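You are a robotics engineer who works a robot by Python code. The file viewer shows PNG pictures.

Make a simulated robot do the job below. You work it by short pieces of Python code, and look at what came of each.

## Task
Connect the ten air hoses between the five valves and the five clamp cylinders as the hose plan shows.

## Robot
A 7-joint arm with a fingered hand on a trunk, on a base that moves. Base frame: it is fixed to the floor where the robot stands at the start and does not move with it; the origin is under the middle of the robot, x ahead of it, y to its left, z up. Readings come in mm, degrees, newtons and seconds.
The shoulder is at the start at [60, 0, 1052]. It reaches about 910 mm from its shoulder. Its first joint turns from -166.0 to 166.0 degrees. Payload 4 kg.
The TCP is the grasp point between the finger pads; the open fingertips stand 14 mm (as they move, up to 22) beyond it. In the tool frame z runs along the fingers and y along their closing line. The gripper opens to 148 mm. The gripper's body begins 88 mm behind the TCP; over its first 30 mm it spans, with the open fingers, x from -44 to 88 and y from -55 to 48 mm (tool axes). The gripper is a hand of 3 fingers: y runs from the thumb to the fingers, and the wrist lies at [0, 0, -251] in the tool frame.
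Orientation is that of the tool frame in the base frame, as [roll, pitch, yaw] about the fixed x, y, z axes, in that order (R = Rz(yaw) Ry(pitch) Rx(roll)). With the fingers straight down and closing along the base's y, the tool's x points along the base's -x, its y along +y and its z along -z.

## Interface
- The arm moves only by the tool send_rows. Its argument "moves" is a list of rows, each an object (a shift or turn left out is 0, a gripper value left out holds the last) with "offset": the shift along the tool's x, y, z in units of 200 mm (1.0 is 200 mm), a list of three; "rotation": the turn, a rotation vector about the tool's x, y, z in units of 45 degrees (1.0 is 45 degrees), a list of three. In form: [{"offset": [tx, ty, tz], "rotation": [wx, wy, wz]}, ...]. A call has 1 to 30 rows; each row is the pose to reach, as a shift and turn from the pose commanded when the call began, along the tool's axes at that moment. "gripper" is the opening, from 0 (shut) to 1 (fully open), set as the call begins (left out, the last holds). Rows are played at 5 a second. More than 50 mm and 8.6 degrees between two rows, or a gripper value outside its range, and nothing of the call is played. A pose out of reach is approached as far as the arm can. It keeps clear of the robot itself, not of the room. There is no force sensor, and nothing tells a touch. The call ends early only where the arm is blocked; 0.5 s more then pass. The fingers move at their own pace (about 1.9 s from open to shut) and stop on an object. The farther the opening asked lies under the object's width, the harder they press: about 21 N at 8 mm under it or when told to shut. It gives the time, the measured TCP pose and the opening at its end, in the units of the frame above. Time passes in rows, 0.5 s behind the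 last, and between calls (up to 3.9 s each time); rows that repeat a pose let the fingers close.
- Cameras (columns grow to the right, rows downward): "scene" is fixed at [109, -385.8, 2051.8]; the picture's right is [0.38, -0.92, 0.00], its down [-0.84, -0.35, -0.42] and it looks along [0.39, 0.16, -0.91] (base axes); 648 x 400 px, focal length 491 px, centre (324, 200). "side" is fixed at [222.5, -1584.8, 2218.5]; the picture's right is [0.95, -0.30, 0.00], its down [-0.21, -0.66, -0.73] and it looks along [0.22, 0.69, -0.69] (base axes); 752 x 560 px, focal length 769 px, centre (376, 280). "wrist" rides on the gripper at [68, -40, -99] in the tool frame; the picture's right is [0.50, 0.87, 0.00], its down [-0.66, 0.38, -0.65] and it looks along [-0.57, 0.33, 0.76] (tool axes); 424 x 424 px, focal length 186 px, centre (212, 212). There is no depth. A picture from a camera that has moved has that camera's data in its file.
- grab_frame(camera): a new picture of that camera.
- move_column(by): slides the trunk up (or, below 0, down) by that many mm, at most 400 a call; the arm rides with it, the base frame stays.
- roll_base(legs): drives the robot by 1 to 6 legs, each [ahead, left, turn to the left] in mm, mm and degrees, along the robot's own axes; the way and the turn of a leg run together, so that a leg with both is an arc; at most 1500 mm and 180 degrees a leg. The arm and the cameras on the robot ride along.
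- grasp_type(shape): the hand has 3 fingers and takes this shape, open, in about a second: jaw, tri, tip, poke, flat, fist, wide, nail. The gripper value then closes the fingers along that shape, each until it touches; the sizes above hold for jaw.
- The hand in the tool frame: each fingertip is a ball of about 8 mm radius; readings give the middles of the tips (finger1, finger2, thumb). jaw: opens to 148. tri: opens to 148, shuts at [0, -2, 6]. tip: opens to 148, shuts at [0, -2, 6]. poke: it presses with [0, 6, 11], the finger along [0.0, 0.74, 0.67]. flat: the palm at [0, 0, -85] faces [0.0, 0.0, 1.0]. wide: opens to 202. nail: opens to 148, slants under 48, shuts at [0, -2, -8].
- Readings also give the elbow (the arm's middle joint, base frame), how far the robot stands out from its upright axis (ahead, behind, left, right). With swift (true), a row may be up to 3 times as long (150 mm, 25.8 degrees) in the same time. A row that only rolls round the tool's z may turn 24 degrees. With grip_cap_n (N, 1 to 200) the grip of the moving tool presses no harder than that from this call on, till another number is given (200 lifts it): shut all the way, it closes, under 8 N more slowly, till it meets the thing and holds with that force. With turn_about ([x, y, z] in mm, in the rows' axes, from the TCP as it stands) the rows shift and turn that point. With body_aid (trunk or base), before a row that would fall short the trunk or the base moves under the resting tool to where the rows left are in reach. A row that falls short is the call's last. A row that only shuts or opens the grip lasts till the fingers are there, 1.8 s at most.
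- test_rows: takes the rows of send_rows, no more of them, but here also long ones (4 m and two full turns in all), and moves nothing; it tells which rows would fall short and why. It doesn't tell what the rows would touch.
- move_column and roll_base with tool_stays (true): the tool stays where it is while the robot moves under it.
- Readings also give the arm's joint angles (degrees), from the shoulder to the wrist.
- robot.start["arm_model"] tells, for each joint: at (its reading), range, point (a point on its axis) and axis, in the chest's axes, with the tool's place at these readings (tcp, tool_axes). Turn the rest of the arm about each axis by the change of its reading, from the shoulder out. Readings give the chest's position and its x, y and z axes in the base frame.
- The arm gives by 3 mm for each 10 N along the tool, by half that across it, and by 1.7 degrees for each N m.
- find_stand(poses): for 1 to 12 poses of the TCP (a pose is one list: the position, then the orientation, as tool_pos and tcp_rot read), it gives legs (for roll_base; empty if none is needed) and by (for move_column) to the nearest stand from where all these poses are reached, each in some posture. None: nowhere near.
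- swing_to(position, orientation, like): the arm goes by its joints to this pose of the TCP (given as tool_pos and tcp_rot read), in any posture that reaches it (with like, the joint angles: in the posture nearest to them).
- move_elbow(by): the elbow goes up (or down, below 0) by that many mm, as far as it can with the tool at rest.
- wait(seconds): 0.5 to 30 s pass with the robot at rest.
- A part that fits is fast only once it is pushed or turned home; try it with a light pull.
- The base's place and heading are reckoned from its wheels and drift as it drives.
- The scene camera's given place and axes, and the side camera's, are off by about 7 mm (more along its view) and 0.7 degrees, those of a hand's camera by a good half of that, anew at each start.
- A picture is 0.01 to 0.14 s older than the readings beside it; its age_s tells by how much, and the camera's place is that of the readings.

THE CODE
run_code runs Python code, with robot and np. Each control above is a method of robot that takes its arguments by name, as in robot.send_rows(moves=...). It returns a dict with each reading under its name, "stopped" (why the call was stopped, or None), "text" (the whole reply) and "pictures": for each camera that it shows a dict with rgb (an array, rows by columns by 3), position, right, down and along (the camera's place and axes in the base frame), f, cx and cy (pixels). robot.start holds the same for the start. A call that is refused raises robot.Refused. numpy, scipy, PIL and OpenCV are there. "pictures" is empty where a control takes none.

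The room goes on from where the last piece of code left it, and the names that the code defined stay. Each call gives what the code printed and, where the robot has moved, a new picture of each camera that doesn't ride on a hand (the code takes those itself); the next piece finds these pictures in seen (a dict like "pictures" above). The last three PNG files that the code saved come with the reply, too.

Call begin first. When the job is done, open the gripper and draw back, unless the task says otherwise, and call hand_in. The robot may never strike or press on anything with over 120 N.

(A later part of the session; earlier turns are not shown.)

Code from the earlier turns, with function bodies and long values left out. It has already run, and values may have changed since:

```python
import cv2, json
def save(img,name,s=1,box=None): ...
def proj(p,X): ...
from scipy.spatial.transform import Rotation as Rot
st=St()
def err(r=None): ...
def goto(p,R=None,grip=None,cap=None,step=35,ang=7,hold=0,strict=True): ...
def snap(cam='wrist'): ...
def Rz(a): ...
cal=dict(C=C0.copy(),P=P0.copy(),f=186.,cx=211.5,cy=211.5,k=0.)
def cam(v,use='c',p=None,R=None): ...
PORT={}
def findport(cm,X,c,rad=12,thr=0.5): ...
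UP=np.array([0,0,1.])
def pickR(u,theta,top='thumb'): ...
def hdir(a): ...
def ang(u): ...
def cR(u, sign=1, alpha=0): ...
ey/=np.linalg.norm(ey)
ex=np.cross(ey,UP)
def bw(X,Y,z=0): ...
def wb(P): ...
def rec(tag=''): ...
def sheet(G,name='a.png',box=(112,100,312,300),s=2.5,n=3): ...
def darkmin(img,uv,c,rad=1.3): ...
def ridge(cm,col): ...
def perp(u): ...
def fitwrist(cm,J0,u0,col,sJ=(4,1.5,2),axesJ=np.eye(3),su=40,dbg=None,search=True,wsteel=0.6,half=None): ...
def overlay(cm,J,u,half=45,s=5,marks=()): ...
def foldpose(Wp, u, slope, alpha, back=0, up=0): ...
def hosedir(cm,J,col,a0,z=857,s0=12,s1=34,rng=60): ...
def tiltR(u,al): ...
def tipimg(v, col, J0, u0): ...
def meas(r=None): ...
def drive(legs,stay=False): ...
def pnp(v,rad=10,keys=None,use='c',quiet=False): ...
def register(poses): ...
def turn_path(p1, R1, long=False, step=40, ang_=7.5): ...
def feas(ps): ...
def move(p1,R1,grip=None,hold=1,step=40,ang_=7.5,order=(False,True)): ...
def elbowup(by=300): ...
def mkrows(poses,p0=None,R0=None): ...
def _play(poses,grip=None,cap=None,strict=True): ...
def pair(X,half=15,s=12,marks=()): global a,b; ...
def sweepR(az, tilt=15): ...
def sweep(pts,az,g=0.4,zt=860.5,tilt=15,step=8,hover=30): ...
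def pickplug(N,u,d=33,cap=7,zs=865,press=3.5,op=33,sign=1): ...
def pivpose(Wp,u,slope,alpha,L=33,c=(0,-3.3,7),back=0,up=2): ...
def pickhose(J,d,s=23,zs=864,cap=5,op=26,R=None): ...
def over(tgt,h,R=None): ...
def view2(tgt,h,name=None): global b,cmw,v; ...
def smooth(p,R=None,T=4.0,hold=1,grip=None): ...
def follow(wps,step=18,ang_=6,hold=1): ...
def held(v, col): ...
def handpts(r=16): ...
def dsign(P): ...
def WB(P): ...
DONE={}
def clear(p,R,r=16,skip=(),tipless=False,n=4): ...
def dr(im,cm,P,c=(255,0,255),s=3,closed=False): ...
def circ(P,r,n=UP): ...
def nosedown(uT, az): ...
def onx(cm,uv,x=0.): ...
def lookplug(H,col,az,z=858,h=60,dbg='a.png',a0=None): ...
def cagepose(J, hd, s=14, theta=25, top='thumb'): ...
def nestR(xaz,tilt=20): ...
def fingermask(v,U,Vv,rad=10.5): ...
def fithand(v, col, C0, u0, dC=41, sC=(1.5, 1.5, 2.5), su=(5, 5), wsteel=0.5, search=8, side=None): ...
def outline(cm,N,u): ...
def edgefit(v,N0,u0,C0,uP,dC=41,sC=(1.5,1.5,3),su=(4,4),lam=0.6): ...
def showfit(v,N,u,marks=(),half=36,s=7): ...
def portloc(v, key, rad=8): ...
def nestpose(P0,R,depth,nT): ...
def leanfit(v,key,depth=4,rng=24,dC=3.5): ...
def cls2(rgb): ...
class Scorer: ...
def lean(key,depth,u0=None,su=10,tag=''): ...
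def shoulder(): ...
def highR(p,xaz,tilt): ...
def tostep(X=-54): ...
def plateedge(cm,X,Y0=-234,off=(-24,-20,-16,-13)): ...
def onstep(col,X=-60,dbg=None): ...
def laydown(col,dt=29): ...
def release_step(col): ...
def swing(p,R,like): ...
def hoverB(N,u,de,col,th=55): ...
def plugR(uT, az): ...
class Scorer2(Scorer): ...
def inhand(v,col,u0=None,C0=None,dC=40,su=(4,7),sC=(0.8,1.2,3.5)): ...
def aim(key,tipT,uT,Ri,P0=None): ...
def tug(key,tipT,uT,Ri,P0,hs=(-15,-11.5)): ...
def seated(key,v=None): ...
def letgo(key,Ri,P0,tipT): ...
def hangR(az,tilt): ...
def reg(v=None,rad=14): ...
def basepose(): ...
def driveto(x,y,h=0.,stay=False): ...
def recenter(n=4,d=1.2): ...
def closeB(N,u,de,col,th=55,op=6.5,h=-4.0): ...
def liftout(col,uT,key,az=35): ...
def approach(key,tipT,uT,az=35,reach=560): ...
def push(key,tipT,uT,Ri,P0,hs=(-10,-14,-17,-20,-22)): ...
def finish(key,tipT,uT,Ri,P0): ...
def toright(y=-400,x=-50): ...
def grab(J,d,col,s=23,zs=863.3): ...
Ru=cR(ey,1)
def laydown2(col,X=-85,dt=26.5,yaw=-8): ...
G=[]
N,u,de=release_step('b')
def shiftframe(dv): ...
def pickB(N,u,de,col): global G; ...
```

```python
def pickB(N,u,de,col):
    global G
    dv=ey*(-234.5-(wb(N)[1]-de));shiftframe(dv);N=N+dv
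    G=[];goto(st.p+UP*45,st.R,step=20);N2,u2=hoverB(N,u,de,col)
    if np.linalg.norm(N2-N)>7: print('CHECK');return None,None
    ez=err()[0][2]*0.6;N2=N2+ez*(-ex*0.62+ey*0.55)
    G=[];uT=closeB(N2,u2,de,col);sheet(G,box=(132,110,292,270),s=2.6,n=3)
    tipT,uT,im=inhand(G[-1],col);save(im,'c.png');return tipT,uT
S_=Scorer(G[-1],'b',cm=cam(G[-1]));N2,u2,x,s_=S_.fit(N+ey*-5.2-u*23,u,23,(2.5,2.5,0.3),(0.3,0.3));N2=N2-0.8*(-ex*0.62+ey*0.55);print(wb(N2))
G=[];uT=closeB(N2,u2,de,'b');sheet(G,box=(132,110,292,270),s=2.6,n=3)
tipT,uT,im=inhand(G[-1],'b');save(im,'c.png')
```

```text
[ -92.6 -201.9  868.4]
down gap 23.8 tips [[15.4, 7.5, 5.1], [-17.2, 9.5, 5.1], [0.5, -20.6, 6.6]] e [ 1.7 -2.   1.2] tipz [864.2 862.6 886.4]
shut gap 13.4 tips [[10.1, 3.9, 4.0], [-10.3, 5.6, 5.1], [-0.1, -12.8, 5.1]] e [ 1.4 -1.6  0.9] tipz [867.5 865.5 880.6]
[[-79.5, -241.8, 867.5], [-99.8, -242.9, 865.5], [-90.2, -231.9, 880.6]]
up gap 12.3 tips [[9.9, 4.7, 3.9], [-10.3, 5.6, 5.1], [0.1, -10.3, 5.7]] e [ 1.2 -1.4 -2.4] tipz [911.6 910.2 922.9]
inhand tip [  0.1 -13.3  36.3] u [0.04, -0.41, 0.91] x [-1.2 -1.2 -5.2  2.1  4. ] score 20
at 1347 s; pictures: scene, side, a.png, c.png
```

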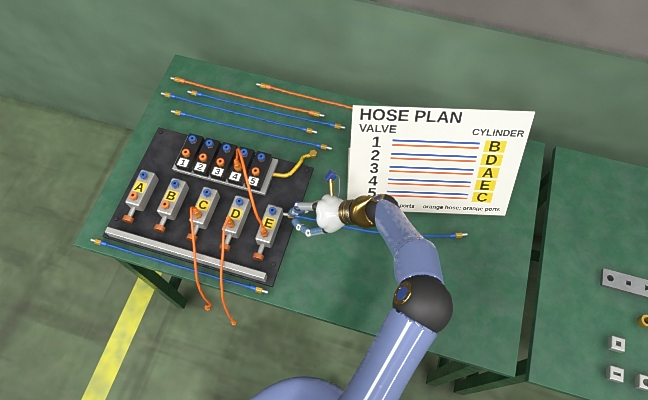

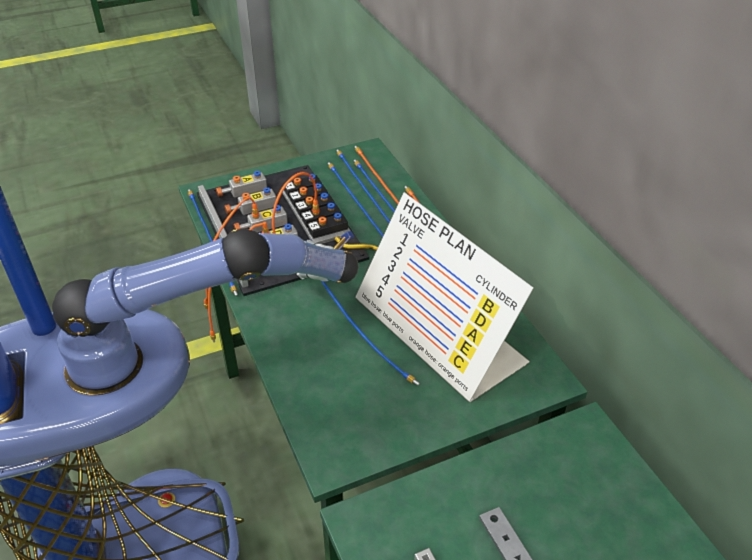

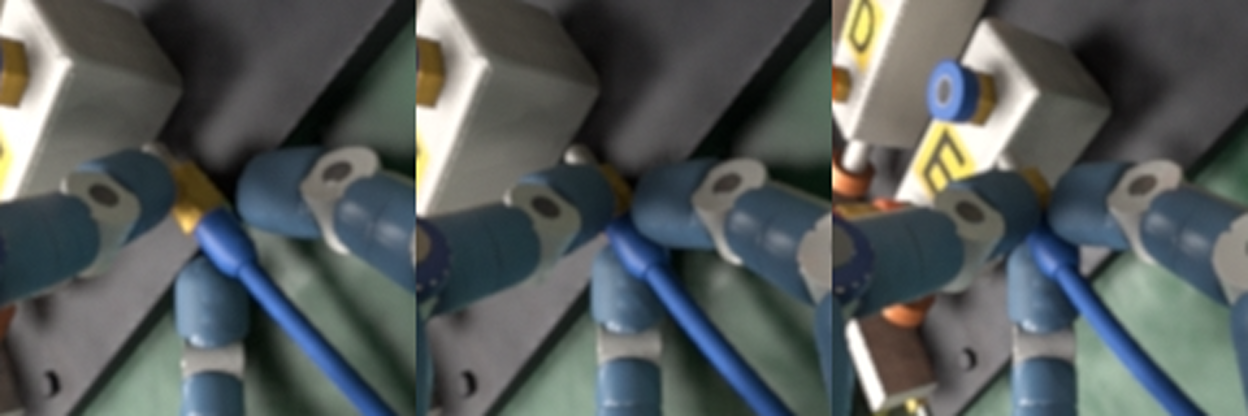

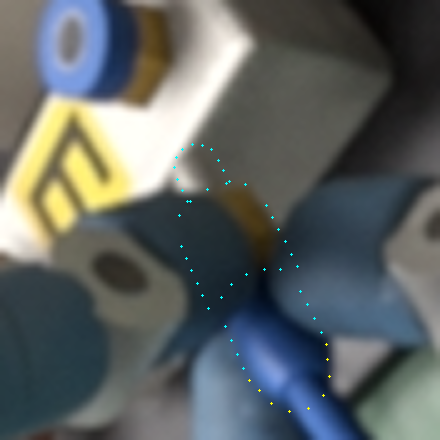

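```python
def liftout(col,uT,key,az=35,dy=-10):
    Rh=pickR(hdir(35),65);X,Y,_=wb(PORT[key])
    follow([(np.array([515,-210,1020.]),pickR(hdir(80),55)),(np.array([520,-350,1220.]),Rh)],step=20,hold=0)
    smooth(np.array([520,-380,1375.]),Rh,T=2.0,hold=0);rec('high')
    b,_=basepose();tgt=bw(-415,Y+dy,1075);bx=tgt[0]-555;by=tgt[1]+20
    dx=min(bx-b[0],-290);drive([[float(dx),0,0]])
    b,_=basepose();Ri=plugR(uT,az);smooth(np.array([b[0]+540,b[1]-20,1075.]),Ri,T=3.5,hold=0)
    driveto(bx,by);goto(tgt,Ri,hold=1);rec('front');print(st.last['joint angles'])
    return inhand(G[-1],col,u0=uT,su=(6,7))
G=[];tipT,uT,im=liftout('b',uT,'Eb',az=30,dy=-30);save(im,'a.png');save(G[-1]['rgb'],'b.png',5,box=(152,120,272,240))
```

```text
high gap 10.8 tips [[9.5, 5.9, 3.7], [-10.7, 7.1, 5.5], [0.1, -10.3, 5.7]] e [ 0.9  1.3 -1. ] tipz [1367.1 1365.2 1380.9]
base [-364.8, -401.7, 0.6]
base [-368.6, -107.1, 0.0]
front gap 12.0 tips [[8.8, 5.3, 4.1], [-10.7, 6.5, 5.7], [0.1, -10.3, 5.7]] e [-0.1 -0.9  0.7] tipz [1073.8 1073.6 1066.3]
[10.9, 48.0, 24.4, 60.5, -23.8, 98.5, 162.3]
inhand tip [ 8.7 -7.3 38.7] u [0.25, -0.28, 0.93] x [-0.3  0.1 -3.7 12.4  7.4] score 26
at 1369 s; pictures: scene, side, a.png, b.png
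```

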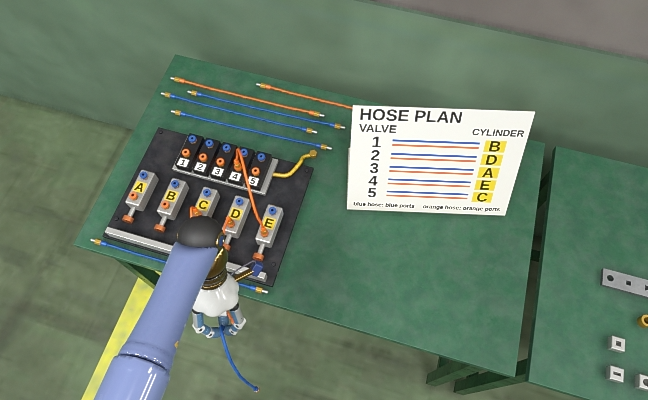

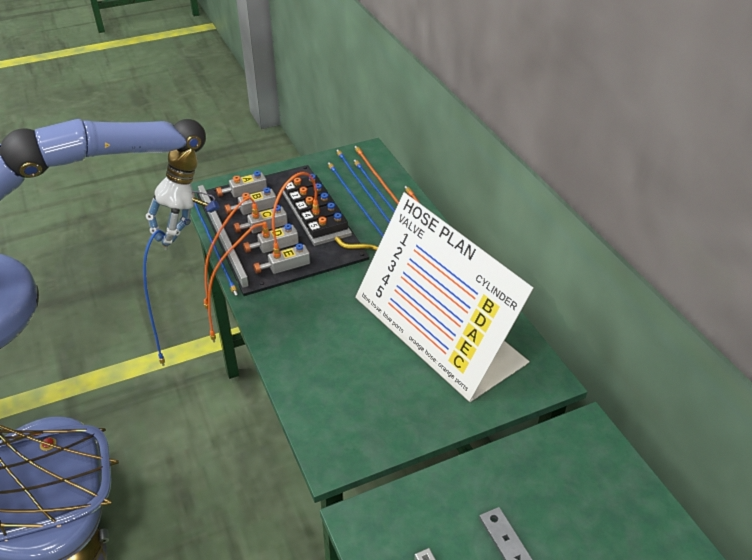

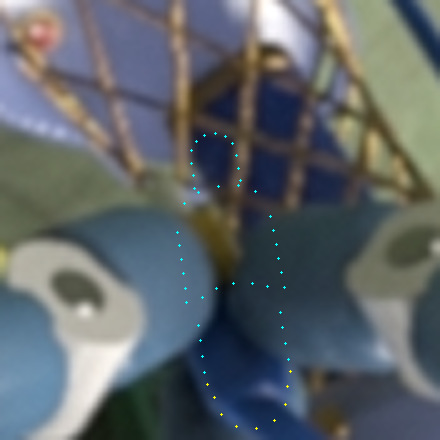

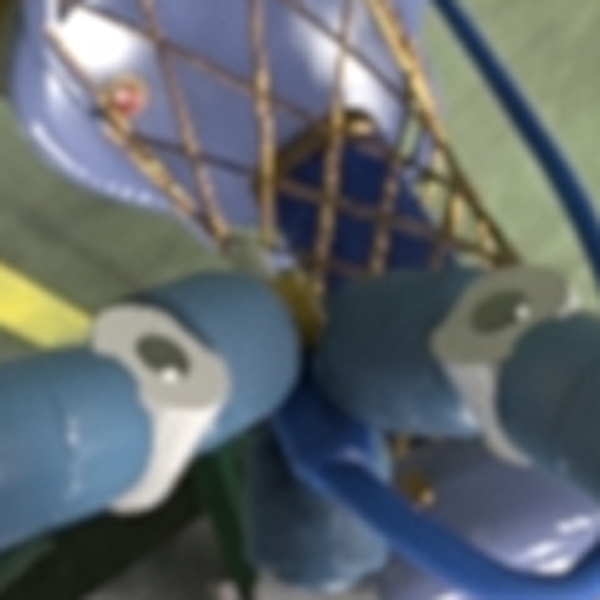

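```python
uT=np.array([-0.03,-0.42,0.9]);uT/=np.linalg.norm(uT)
smooth(st.p+np.array([0,-20,0]),plugR(uT,100),T=2,hold=2);rec('plain');v=G[-1]
tipT,uT,im=inhand(v,'b',u0=uT,su=(7,7),sC=(1.5,1.5,4));save(im,'a.png',1.5);save(v['rgb'],'b.png',7,box=(172,140,252,230))
```

```text
plain gap 12.1 tips [[8.6, 4.4, 3.2], [-10.7, 6.5, 5.7], [0.1, -10.3, 5.7]] e [-1.2 -1.2  0.7] tipz [1074.9 1072.9 1066.2]
inhand tip [ -1.8 -10.4  38.4] u [0.03, -0.33, 0.94] x [-2.  -0.9 -4.3  3.4  5.5] score 27
at 1373 s; pictures: scene, side, a.png, b.png
```

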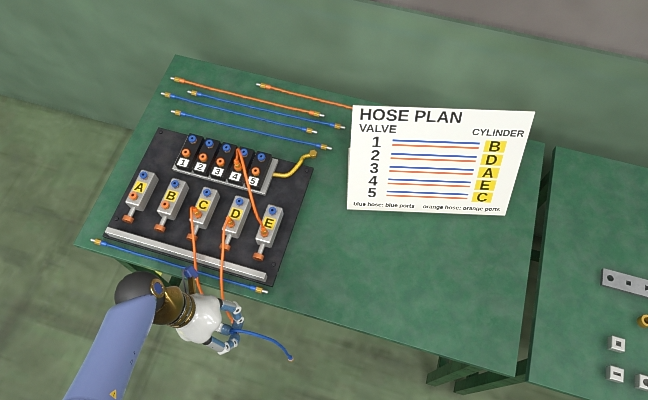

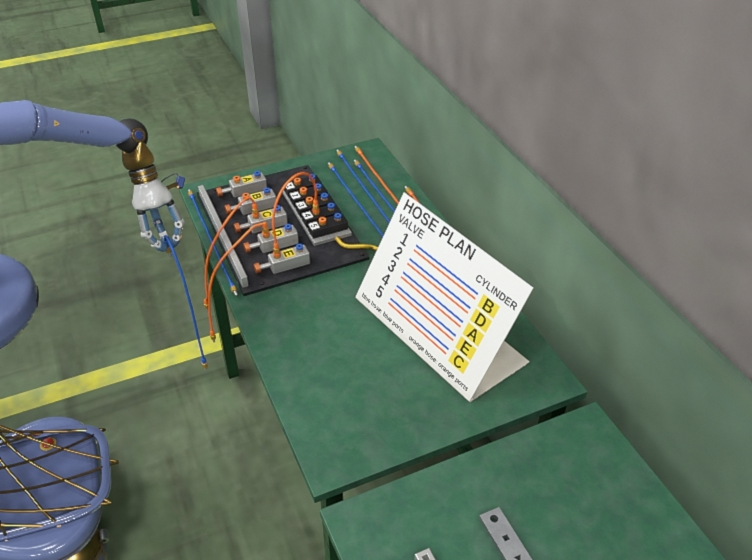

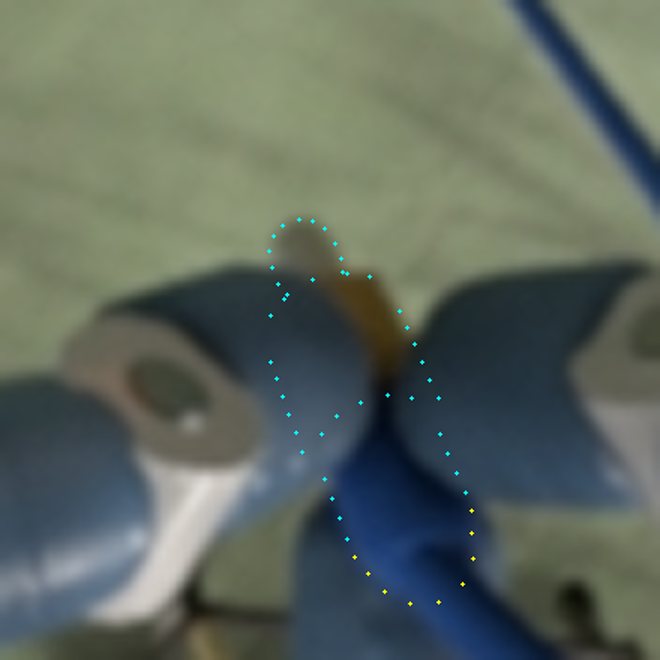

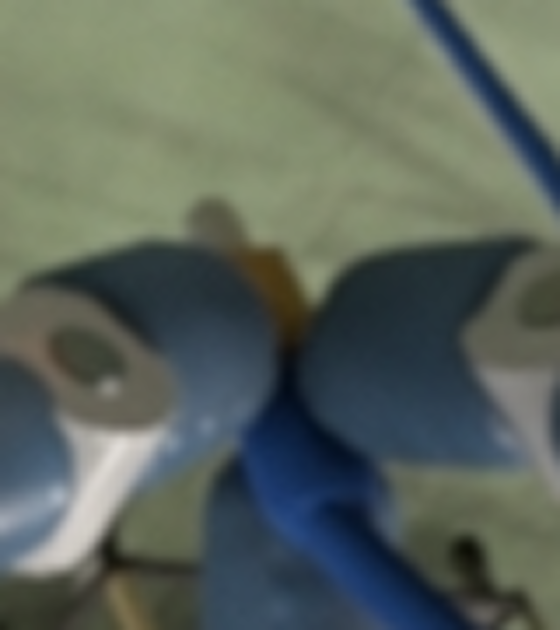

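```python
tipT=np.array([-1.3,-10.6,37.4]);AZ=35
smooth(st.p+np.array([0,20,0]),plugR(uT,AZ),T=1.6,hold=0)
t2,u2,im2=approach('Eb',tipT,uT,az=AZ);save(im2,'a.png');save(G[-1]['rgb'],'b.png',2)
```

```text
[('plugEo', 48.1), ('pEb', 50.1), ('cylE', 64.3)] [('pEb', 5.5), ('cylE', 19.3), ('plugEo', 32.0)] dx 333.5537004298633
base [-36.4, -67.1, 0.4]
over gap 10.7 tips [[8.6, 3.8, 3.7], [-10.8, 5.5, 5.0], [0.0, -10.1, 4.9]] e [-0.7 -2.2  1.6] tipz [984.1 984.1 978.6]
[9.8, 46.8, 22.7, 78.3, -23.5, 78.1, 163.9]
inhand tip [-2.1 -7.7 39.4] u [-0.01, -0.26, 0.97] x [-0.5 -0.1 -4.4 -2.1  4.7] score 25
at 1385 s; pictures: scene, side, a.png, b.png
```

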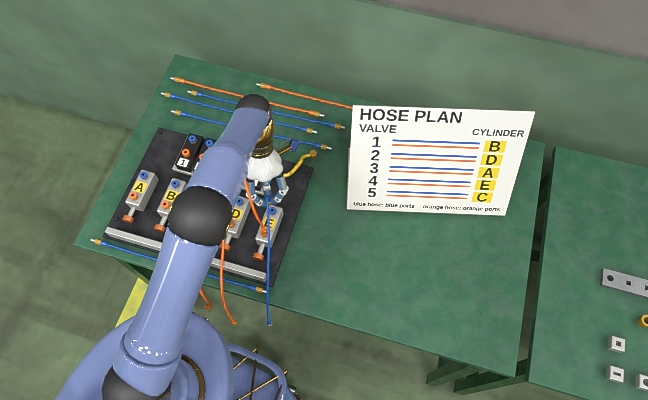

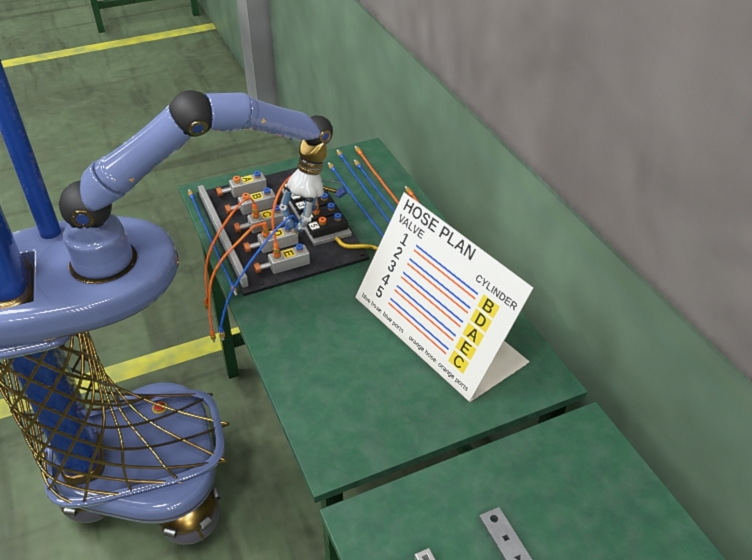

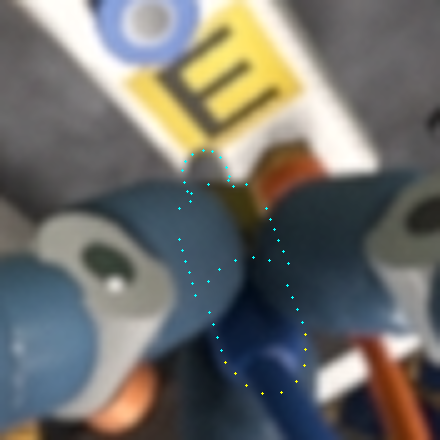

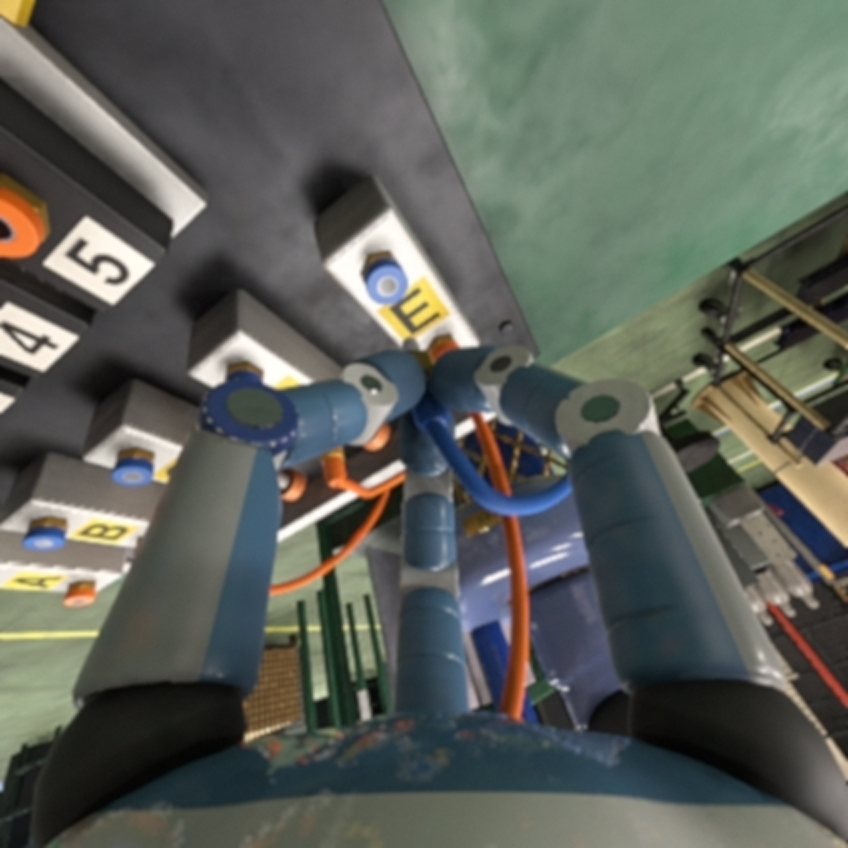

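```python
v=G[-1];print(findport(cam(v),PORT['Eb'],'b',12),pnp(v,rad=12))
tipT=np.array([-1.6,-7.9,38.4]);uT=u2;Ri=plugR(uT,AZ)
P0,n_=portloc(v,'Eb',rad=12);print(P0,n_)
if P0 is not None:
    P0,ims=aim('Eb',tipT,uT,Ri,P0);save(np.hstack(ims),'a.png',1.3)
```

```text
None None
None 0
at 1385 s; pictures: none, as the robot has not moved
```

```python
def findport(cm,X,c,rad=12,thr=0.78):
    d=X-cm['position'];z=d@cm['along']
    if z<30 or -d[2]/np.linalg.norm(d)<0.4: return None
    u,v=proj(cm,X)
    if not(6<u<cm['rgb'].shape[1]-6 and 6<v<cm['rgb'].shape[0]-6): return None
    s=0.4;g=np.arange(-70,71)*s
    XX=X+np.stack([*np.meshgrid(g,g),np.zeros((141,141))],-1)
    uv=proj(cm,XX).astype(np.float32)
    pt=cv2.remap(cm['rgb'],uv[...,0],uv[...,1],cv2.INTER_CUBIC,borderMode=cv2.BORDER_REPLICATE).astype(np.float32)
    ch=(pt[...,0]-pt[...,2])*(1 if c=='o' else -1)
    if c=='o': ch=np.minimum(ch,2*(pt[...,0]-pt[...,1]))
    gg=np.arange(-20,21)*s;rr=np.hypot(*np.meshgrid(gg,gg))
    T=1/(1+np.exp(-(rr-4.5)/0.8));M=(rr<7.8).astype(np.float32)
    sc=np.nan_to_num(cv2.matchTemplate(ch,T.astype(np.float32),cv2.TM_CCOEFF_NORMED,mask=M),nan=0,posinf=0,neginf=0)
    ring=((rr>5.8)&(rr<7.8)).astype(np.float32);ring/=ring.sum()
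    col=cv2.matchTemplate((ch>45).astype(np.float32),ring,cv2.TM_CCORR)
    g2=np.arange(-50,51)*s;r2=np.hypot(*np.meshgrid(g2,g2));s2=sc*(col>0.8)*(r2<rad)
    j,i=np.unravel_index(np.argmax(s2),s2.shape)
    if s2[j,i]<thr or min(i,j)<1 or max(i,j)>99: return None
    di=0.5*(sc[j,i-1]-sc[j,i+1])/(sc[j,i-1]-2*sc[j,i]+sc[j,i+1]);dj=0.5*(sc[j-1,i]-sc[j+1,i])/(sc[j-1,i]-2*sc[j,i]+sc[j+1,i])
    Y=X+np.array([(i+di-50)*s,(j+dj-50)*s,0])
    return proj(cm,Y),s2[j,i],Y
for k in PORT:
    f=findport(cam(v),PORT[k],k[1],16)
    if f is not None: print(k,round(f[1],2),f[2]-PORT[k])
def portloc(v,key,rad=8):
    f=findport(cam(v),PORT[key],key[1],rad)
    o=pnp(v,rad=rad,quiet=True,keys=[k for k in PORT if k not in DONE])
    if o is not None and o[2]>=3:
        Pt=o[1].T@(PORT[key]-o[0]);return v['cp']+v['cR']@Pt,o[2]
    return (f[2],1) if f is not None else (None,0)
print(portloc(v,'Eb',14))
```

```text
Cb 0.9 [ 3.  -5.7  0. ]
Eb 0.98 [ 4.2 -3.1  0. ]
(array([500.6, -69.4, 916.3]), 1)
at 1385 s; pictures: none, as the robot has not moved
```

```python
def aim(key,tipT,uT,Ri,P0=None):
    ims=[]
    if P0 is None: P0,n_=portloc(G[-1],key,rad=14)
    goto(P0+UP*14-Ri@tipT,Ri,step=5,hold=2);v=snap();G.append(v)
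    dv=(PORT[key]-P0)*[1,1,0];shiftframe(dv);P0=P0+dv;v['cp']=st.p.copy()
    P1,n_=portloc(v,key,rad=5)
    if P1 is not None: P0=P1
    goto(P0+UP*3-Ri@tipT,Ri,step=2.5,hold=2);rec('+3');v=G[-1]
    P1,n_=portloc(v,key,rad=4);S_=Scorer2(v,key[1]);ims.append(S_.show(tipT,uT,half=40,k=4))
    if P1 is not None: print('port',P1-PORT[key],P0-PORT[key],n_);P0=(P0+P1)/2
    st.Pc=P0
    for h in(-2,-6):
        goto(P0+UP*h-Ri@tipT,Ri,step=1.5,hold=1);rec(str(h));ims.append(Scorer2(G[-1],key[1]).show(tipT,uT,half=40,k=4))
    return P0,ims
P0,ims=aim('Eb',tipT,uT,Ri);save(np.hstack(ims),'a.png',1.3)
```

```text
+3 gap 10.7 tips [[8.6, 3.8, 3.7], [-10.8, 5.5, 5.0], [0.0, -10.1, 4.9]] e [-0.2 -1.5  1. ] tipz [955.6 954.6 950.8]
-2 gap 10.7 tips [[8.6, 3.8, 3.7], [-10.8, 5.5, 5.0], [0.0, -10.1, 4.9]] e [ 0.3 -3.   1.6] tipz [951.2 950.2 946.4]
-6 gap 10.7 tips [[8.6, 3.8, 3.7], [-11.1, 7.3, 5.7], [-0.5, -10.1, 4.1]] e [-0.4 -1.8  2.3] tipz [947.9 946.6 943.9]
at 1391 s; pictures: scene, side, a.png
```

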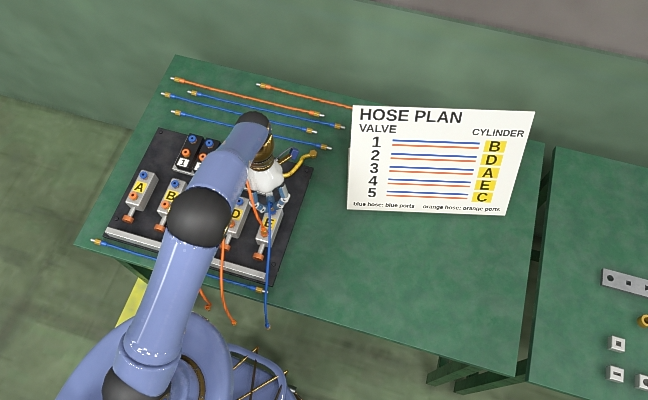

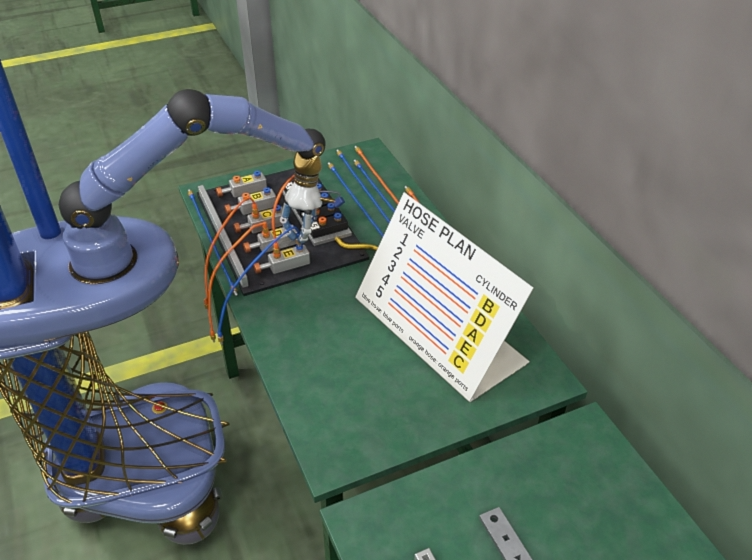

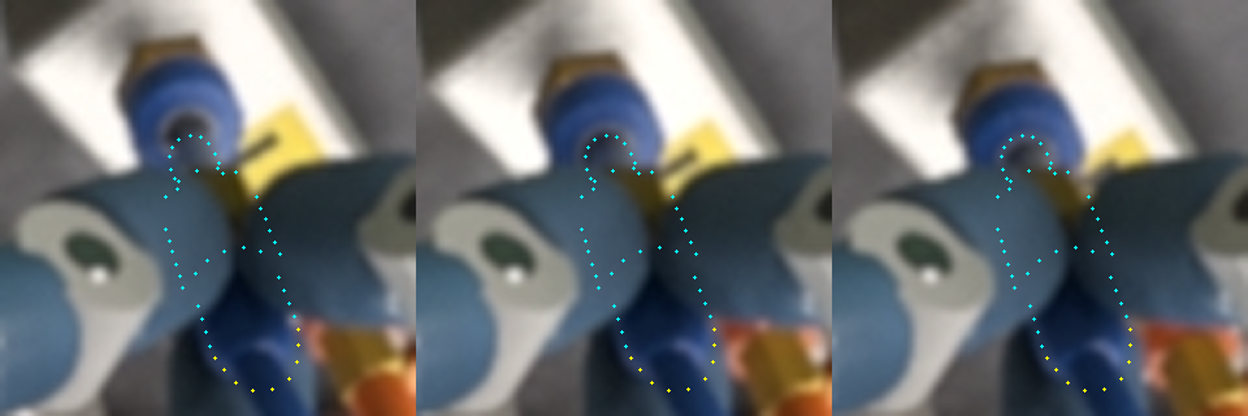

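```python
def finish(key,tipT,uT,Ri,P0,e0=0.):
    st.p=st.p+UP*e0
    ims,D=push(key,tipT,uT,Ri,P0);ok=False
    if D[-1][2]>14 and D[-1][1]>3.5:
        h=-min(D[-1][2],17.5)+3.5;ims2=tug(key,tipT,uT,Ri,P0,hs=(h-3,h));ims.append(ims2[-1])
        if err()[0][2]<-1.5: ims.append(letgo(key,Ri,P0,tipT));ok=True
    save(np.hstack([cv2.resize(i,(220,220)) for i in ims]),'a.png',1.0);print('LATCHED' if ok else 'CHECK');return ok
finish('Eb',tipT,uT,Ri,P0,e0=1.2)
```

```text
cmd,lag,depth [(-10, np.float64(2.6), np.float64(7.4)), (-14, np.float64(3.6), np.float64(10.4)), (-17, np.float64(4.2), np.float64(12.8)), (-20, np.float64(6.0), np.float64(14.0)), (-22, np.float64(5.5), np.float64(16.5))] gap 13.2
-16.0 gap 12.0 tips [[8.9, 5.0, 4.2], [-9.9, 6.9, 4.3], [0.2, -8.9, 4.5]] e [ 0.5 -2.4  1.5] tipz [936.9 937.1 933. ]
-13.0 gap 11.0 tips [[9.1, 3.7, 4.2], [-11.4, 6.1, 5.2], [0.1, -9.6, 5.0]] e [ 0.9 -2.6  0.3] tipz [938.3 937.9 934.1]
CHECK
at 1399 s; pictures: scene, side, a.png
```

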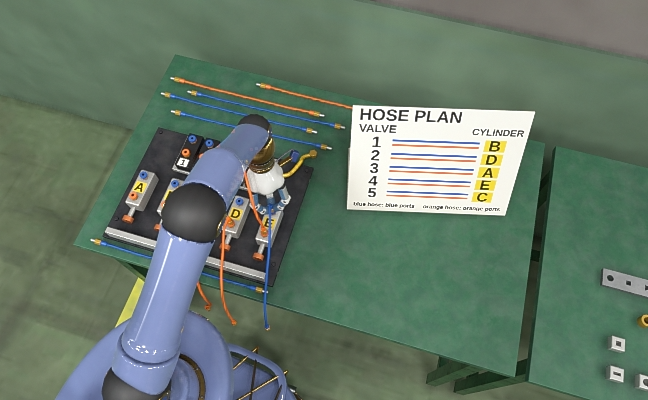

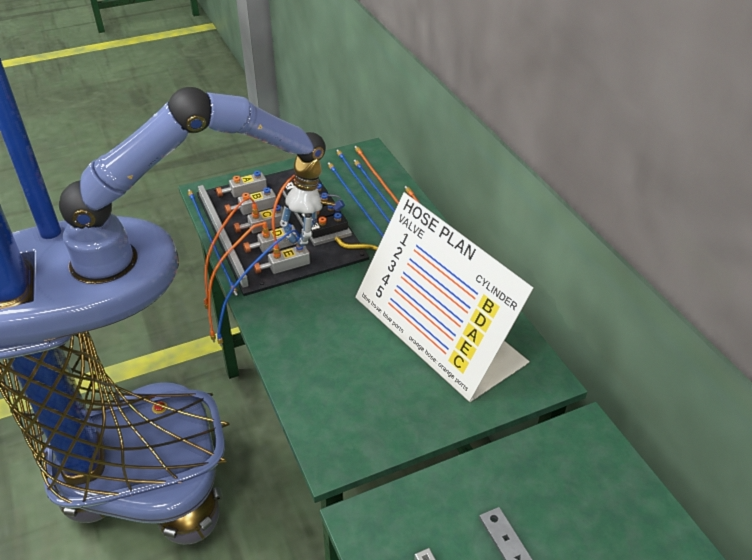

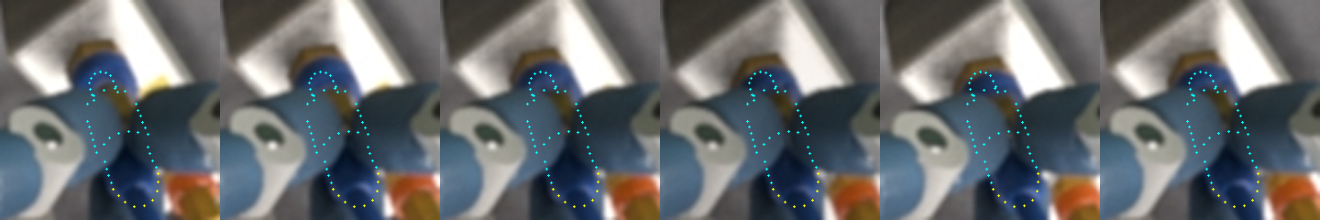

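```python
ims=tug('Eb',tipT,uT,Ri,P0,hs=(-11,-9,-7));save(np.hstack([cv2.resize(g['rgb'][140:240,162:262],None,fx=4,fy=4,interpolation=cv2.INTER_CUBIC) for g in G[-4:]]),'a.png',0.9)
```

```text
-11 gap 11.1 tips [[9.1, 3.7, 4.2], [-11.4, 6.1, 5.2], [0.3, -9.7, 4.4]] e [ 0.9 -2.1 -1.2] tipz [938.8 938.4 935.2]
-9 gap 11.0 tips [[9.1, 3.7, 4.2], [-11.0, 6.0, 5.4], [0.3, -9.7, 4.4]] e [-1.  -1.6 -3.7] tipz [938.3 937.7 934.7]
-7 gap 10.3 tips [[9.1, 3.7, 4.2], [-11.0, 6.0, 5.4], [-0.6, -10.2, 5.0]] e [-1.  -1.8 -2. ] tipz [942.1 941.3 937.6]
at 1402 s; pictures: scene, side, a.png
```

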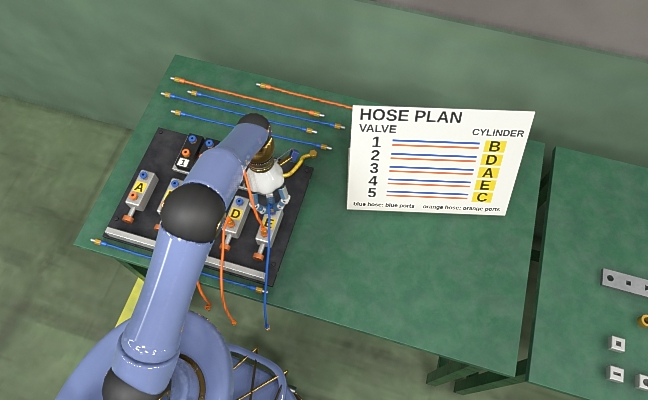

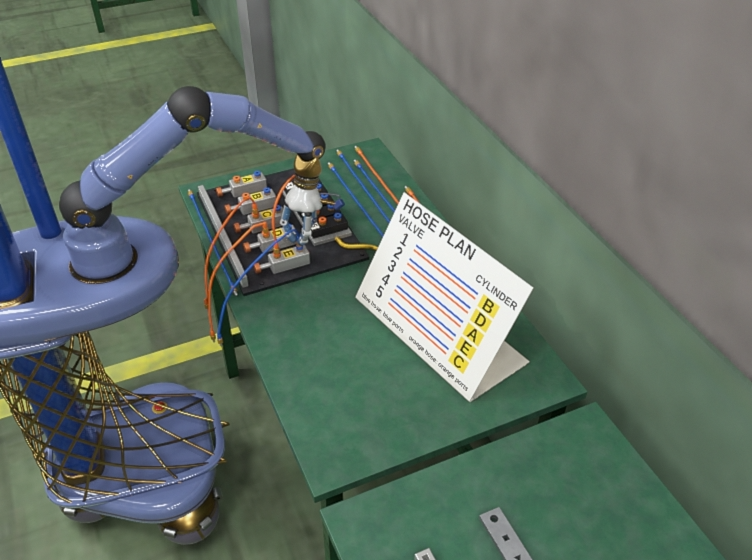

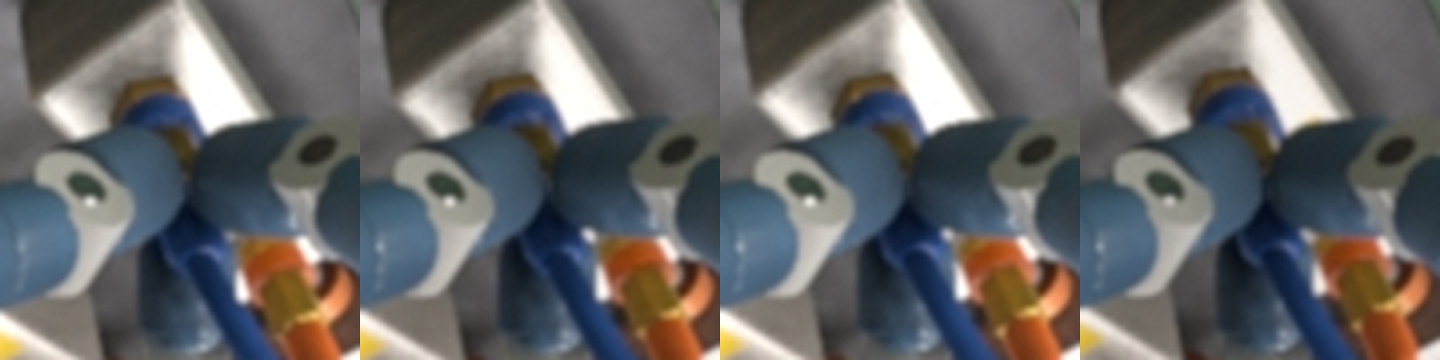

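```python
ims,D=push('Eb',tipT,uT,Ri,P0,hs=(-12,-15,-18,-21,-23,-25));print([g['tips'].tolist() for g in G[-1:]])
save(np.hstack([cv2.resize(g['rgb'][140:240,172:252],None,fx=3,fy=3,interpolation=cv2.INTER_CUBIC) for g in G[-len(D):]]),'a.png',1)
```

```text
high force
cmd,lag,depth [(-12, np.float64(1.2), np.float64(10.8)), (-15, np.float64(2.5), np.float64(12.5)), (-18, np.float64(3.8), np.float64(14.2)), (-21, np.float64(6.3), np.float64(14.7)), (-23, np.float64(7.3), np.float64(15.7)), (-25, np.float64(9.1), np.float64(15.9))] gap 12.7
[[[8.7, 5.0, 3.1], [-9.7, 8.4, 5.3], [0.5, -6.4, 3.0]]]
at 1407 s; pictures: scene, side, a.png
```

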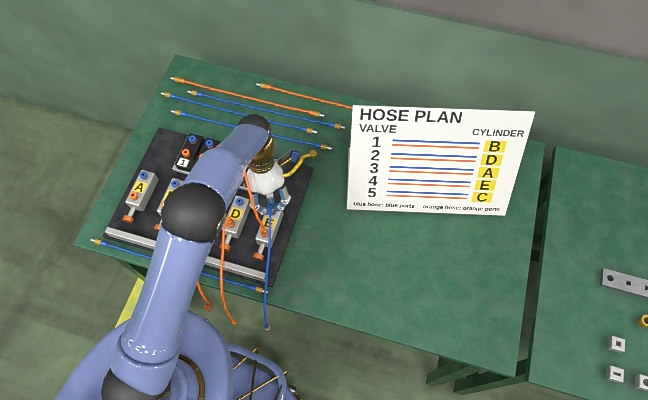

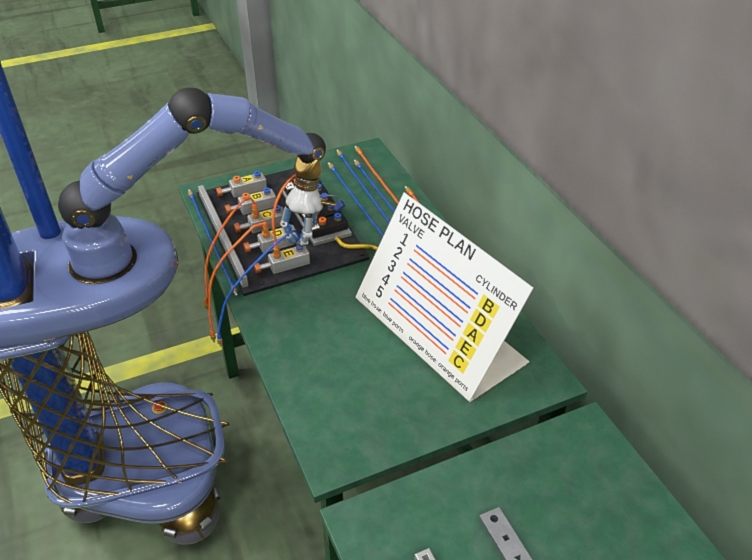

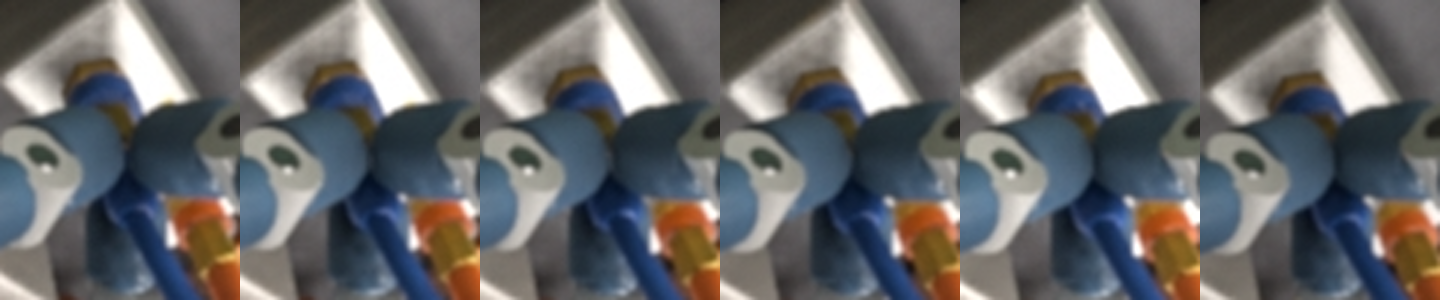

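```python
P0b=P0+UP*2;im=letgo('Eb',Ri,P0b,tipT)
def camposeR(C,T,roll=0):
    # tool pose that puts the wrist camera at C looking at T (picture's up = world up), shifted so that T appears above the fingers
    a=(T-C)/np.linalg.norm(T-C);r=np.cross(a,UP);r/=np.linalg.norm(r);dn=np.cross(a,r)
    Rc=np.array([r,dn,a]).T@Rot.from_rotvec([np.radians(roll),0,0]).as_matrix();R=Rc@cal['C'].T
    return C-R@cal['P'],R
T=bw(-120,-180,925);C=bw(-120,-330,965)
p,R=camposeR(C,T,roll=-35);print(p,R[:,2],ang(R[:,0]),clear(p,R,20))
goto(st.p+UP*90,st.R);move(np.array([480,-300,1120.]),cR(hdir(ang(R[:,0])),1));print(st.last['joint angles'])
```

```text
seated depth 14.5 score 47 0
[ 480.7 -136.   875.3] [-0.1  1.  -0.2] 21.939407097499405 [('bench', -12.0), ('plate', 1.3), ('cylE', 30.5), ('pEb', 42.8)]
[47.4, 32.5, 31.3, 77.6, -17.1, 74.4, 52.8]
at 1418 s; pictures: scene, side
```

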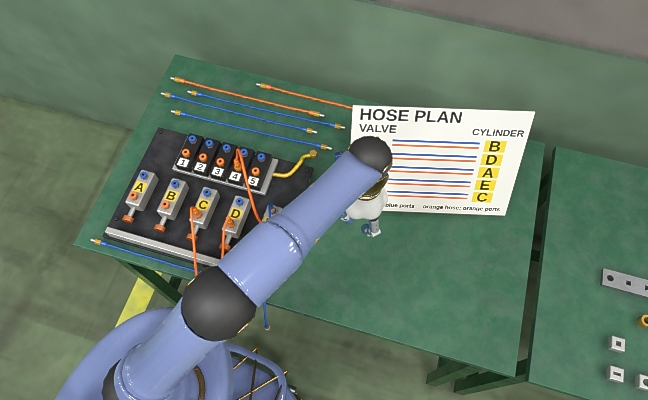

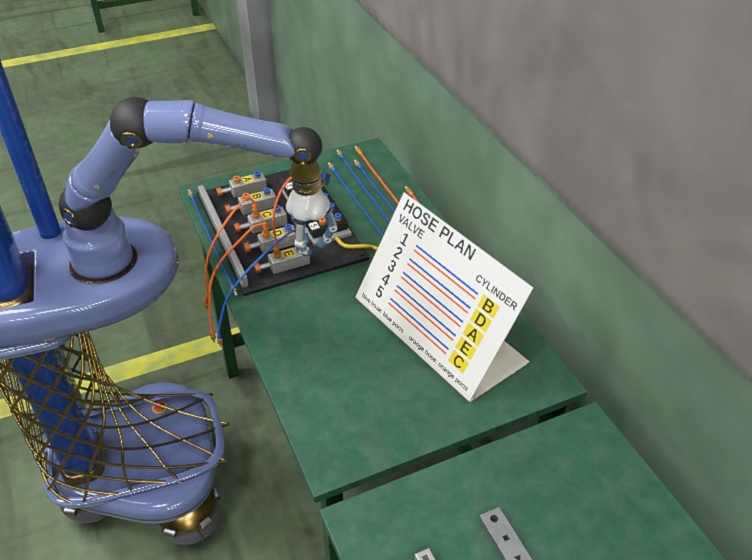

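```python
R=pickR(ey,62);p=bw(-175,-256,884);print(clear(p,R,20))
move(p+UP*90-ey*30,R,hold=0);goto(p,R,step=15,hold=2);v=snap();save(v['rgb'],'a.png',2)
cm=cam(v);ims=[]
for k in('Eo','Eb'):
    P=PORT[k];w=(P-cm['position'])*[1,1,0];w/=np.linalg.norm(w);r=np.cross(w,UP);gx,gz=np.meshgrid(np.arange(-22,22,.1),np.arange(45,-20,-.1))
    uv=proj(cm,P+gx[...,None]*r+gz[...,None]*UP).astype(np.float32);ims.append(cv2.remap(v['rgb'],uv[...,0],uv[...,1],cv2.INTER_CUBIC))
save(np.hstack(ims),'b.png')
```

```text
[('bench', 12.9), ('plate', 15.2), ('cylE', 32.3), ('rodE', 40.6)]
at 1422 s; pictures: scene, side, a.png, b.png
```

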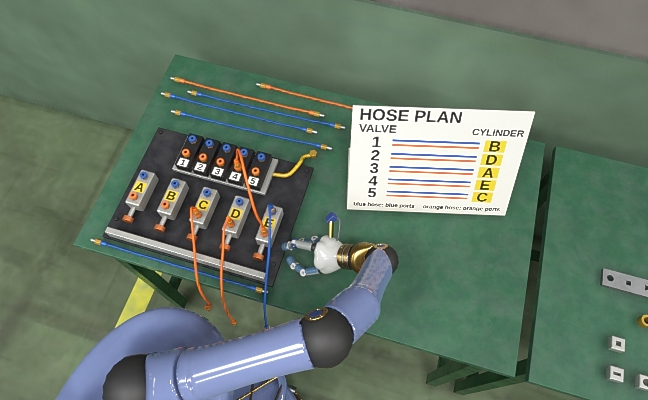

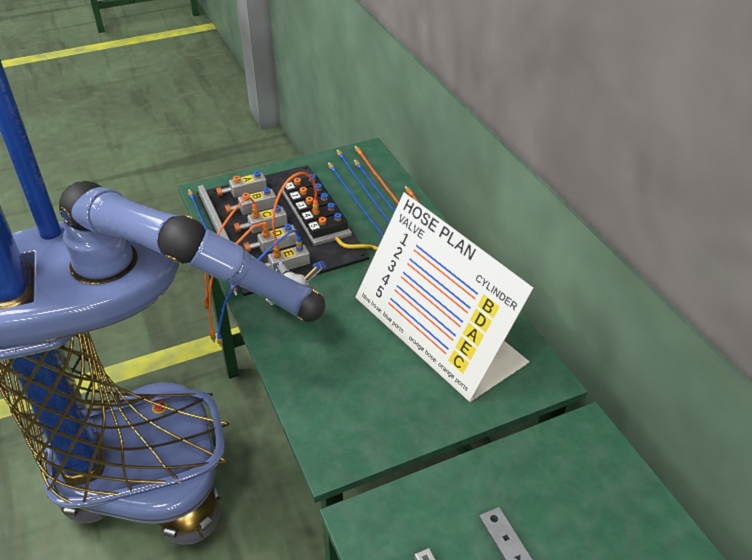

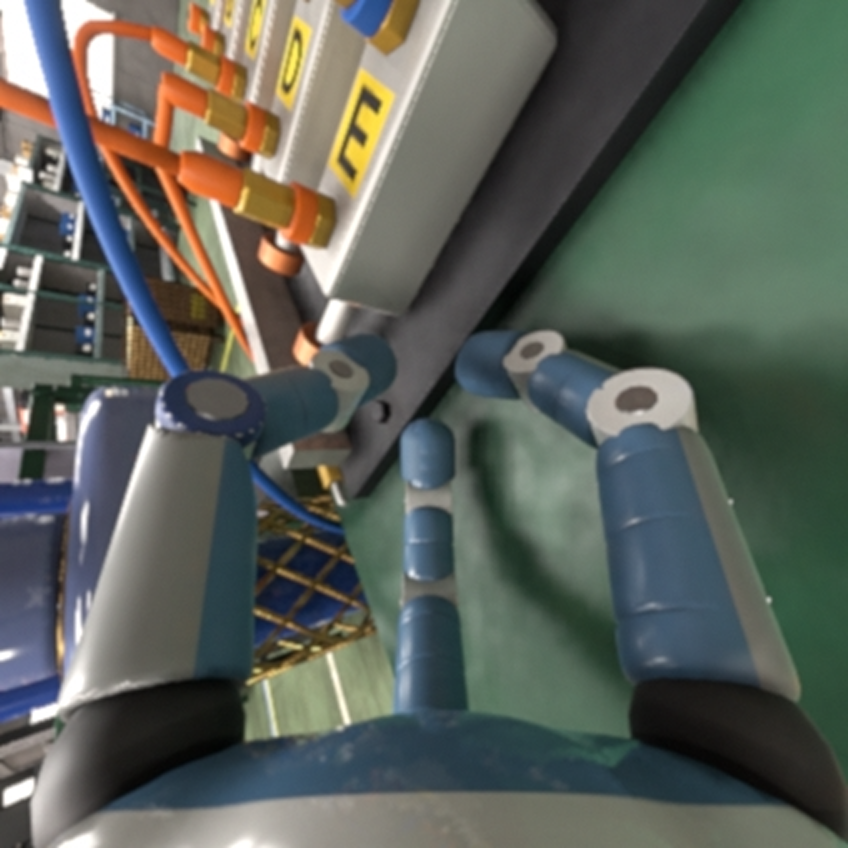

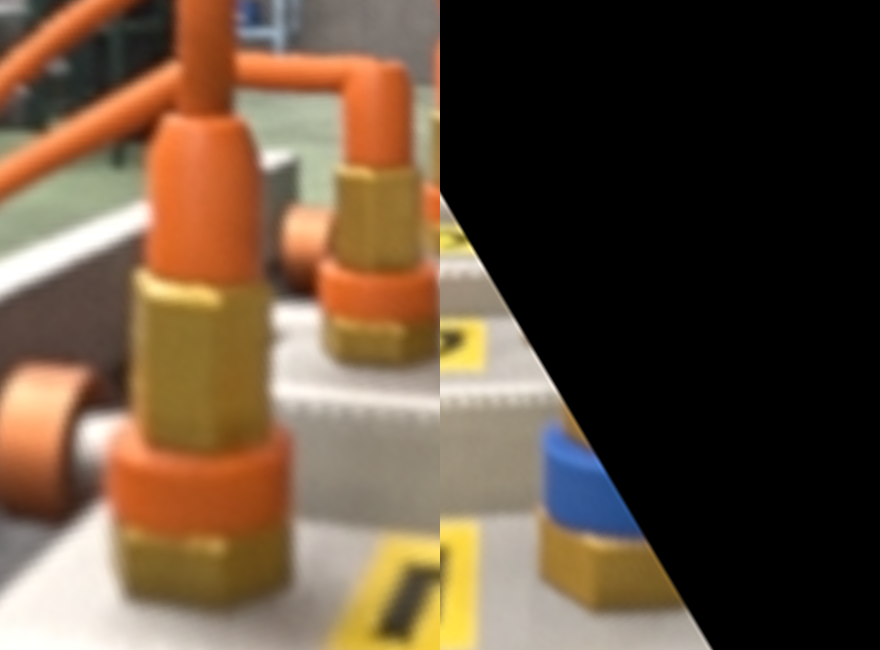

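```python
def sideview(v,keys,half=20,s=0.125):
    cm=cam(v);ims=[]
    for k in keys:
        P=PORT[k];w=(P-cm['position'])*[1,1,0];w/=np.linalg.norm(w);r=np.cross(w,UP);gx,gz=np.meshgrid(np.arange(-half,half,s),np.arange(42,-18,-s))
        uv=proj(cm,P+gx[...,None]*r+gz[...,None]*UP).astype(np.float32);im=cv2.remap(v['rgb'],uv[...,0],uv[...,1],cv2.INTER_CUBIC);cv2.putText(im,k,(4,20),0,0.7,(255,255,255),2);ims.append(im)
    return np.hstack(ims)
goto(bw(-108,-256,884),R,step=15,hold=2);v=snap();save(sideview(v,['Eo','Eb']),'b.png',1.3)
```

```text
at 1424 s; pictures: scene, side, b.png
```

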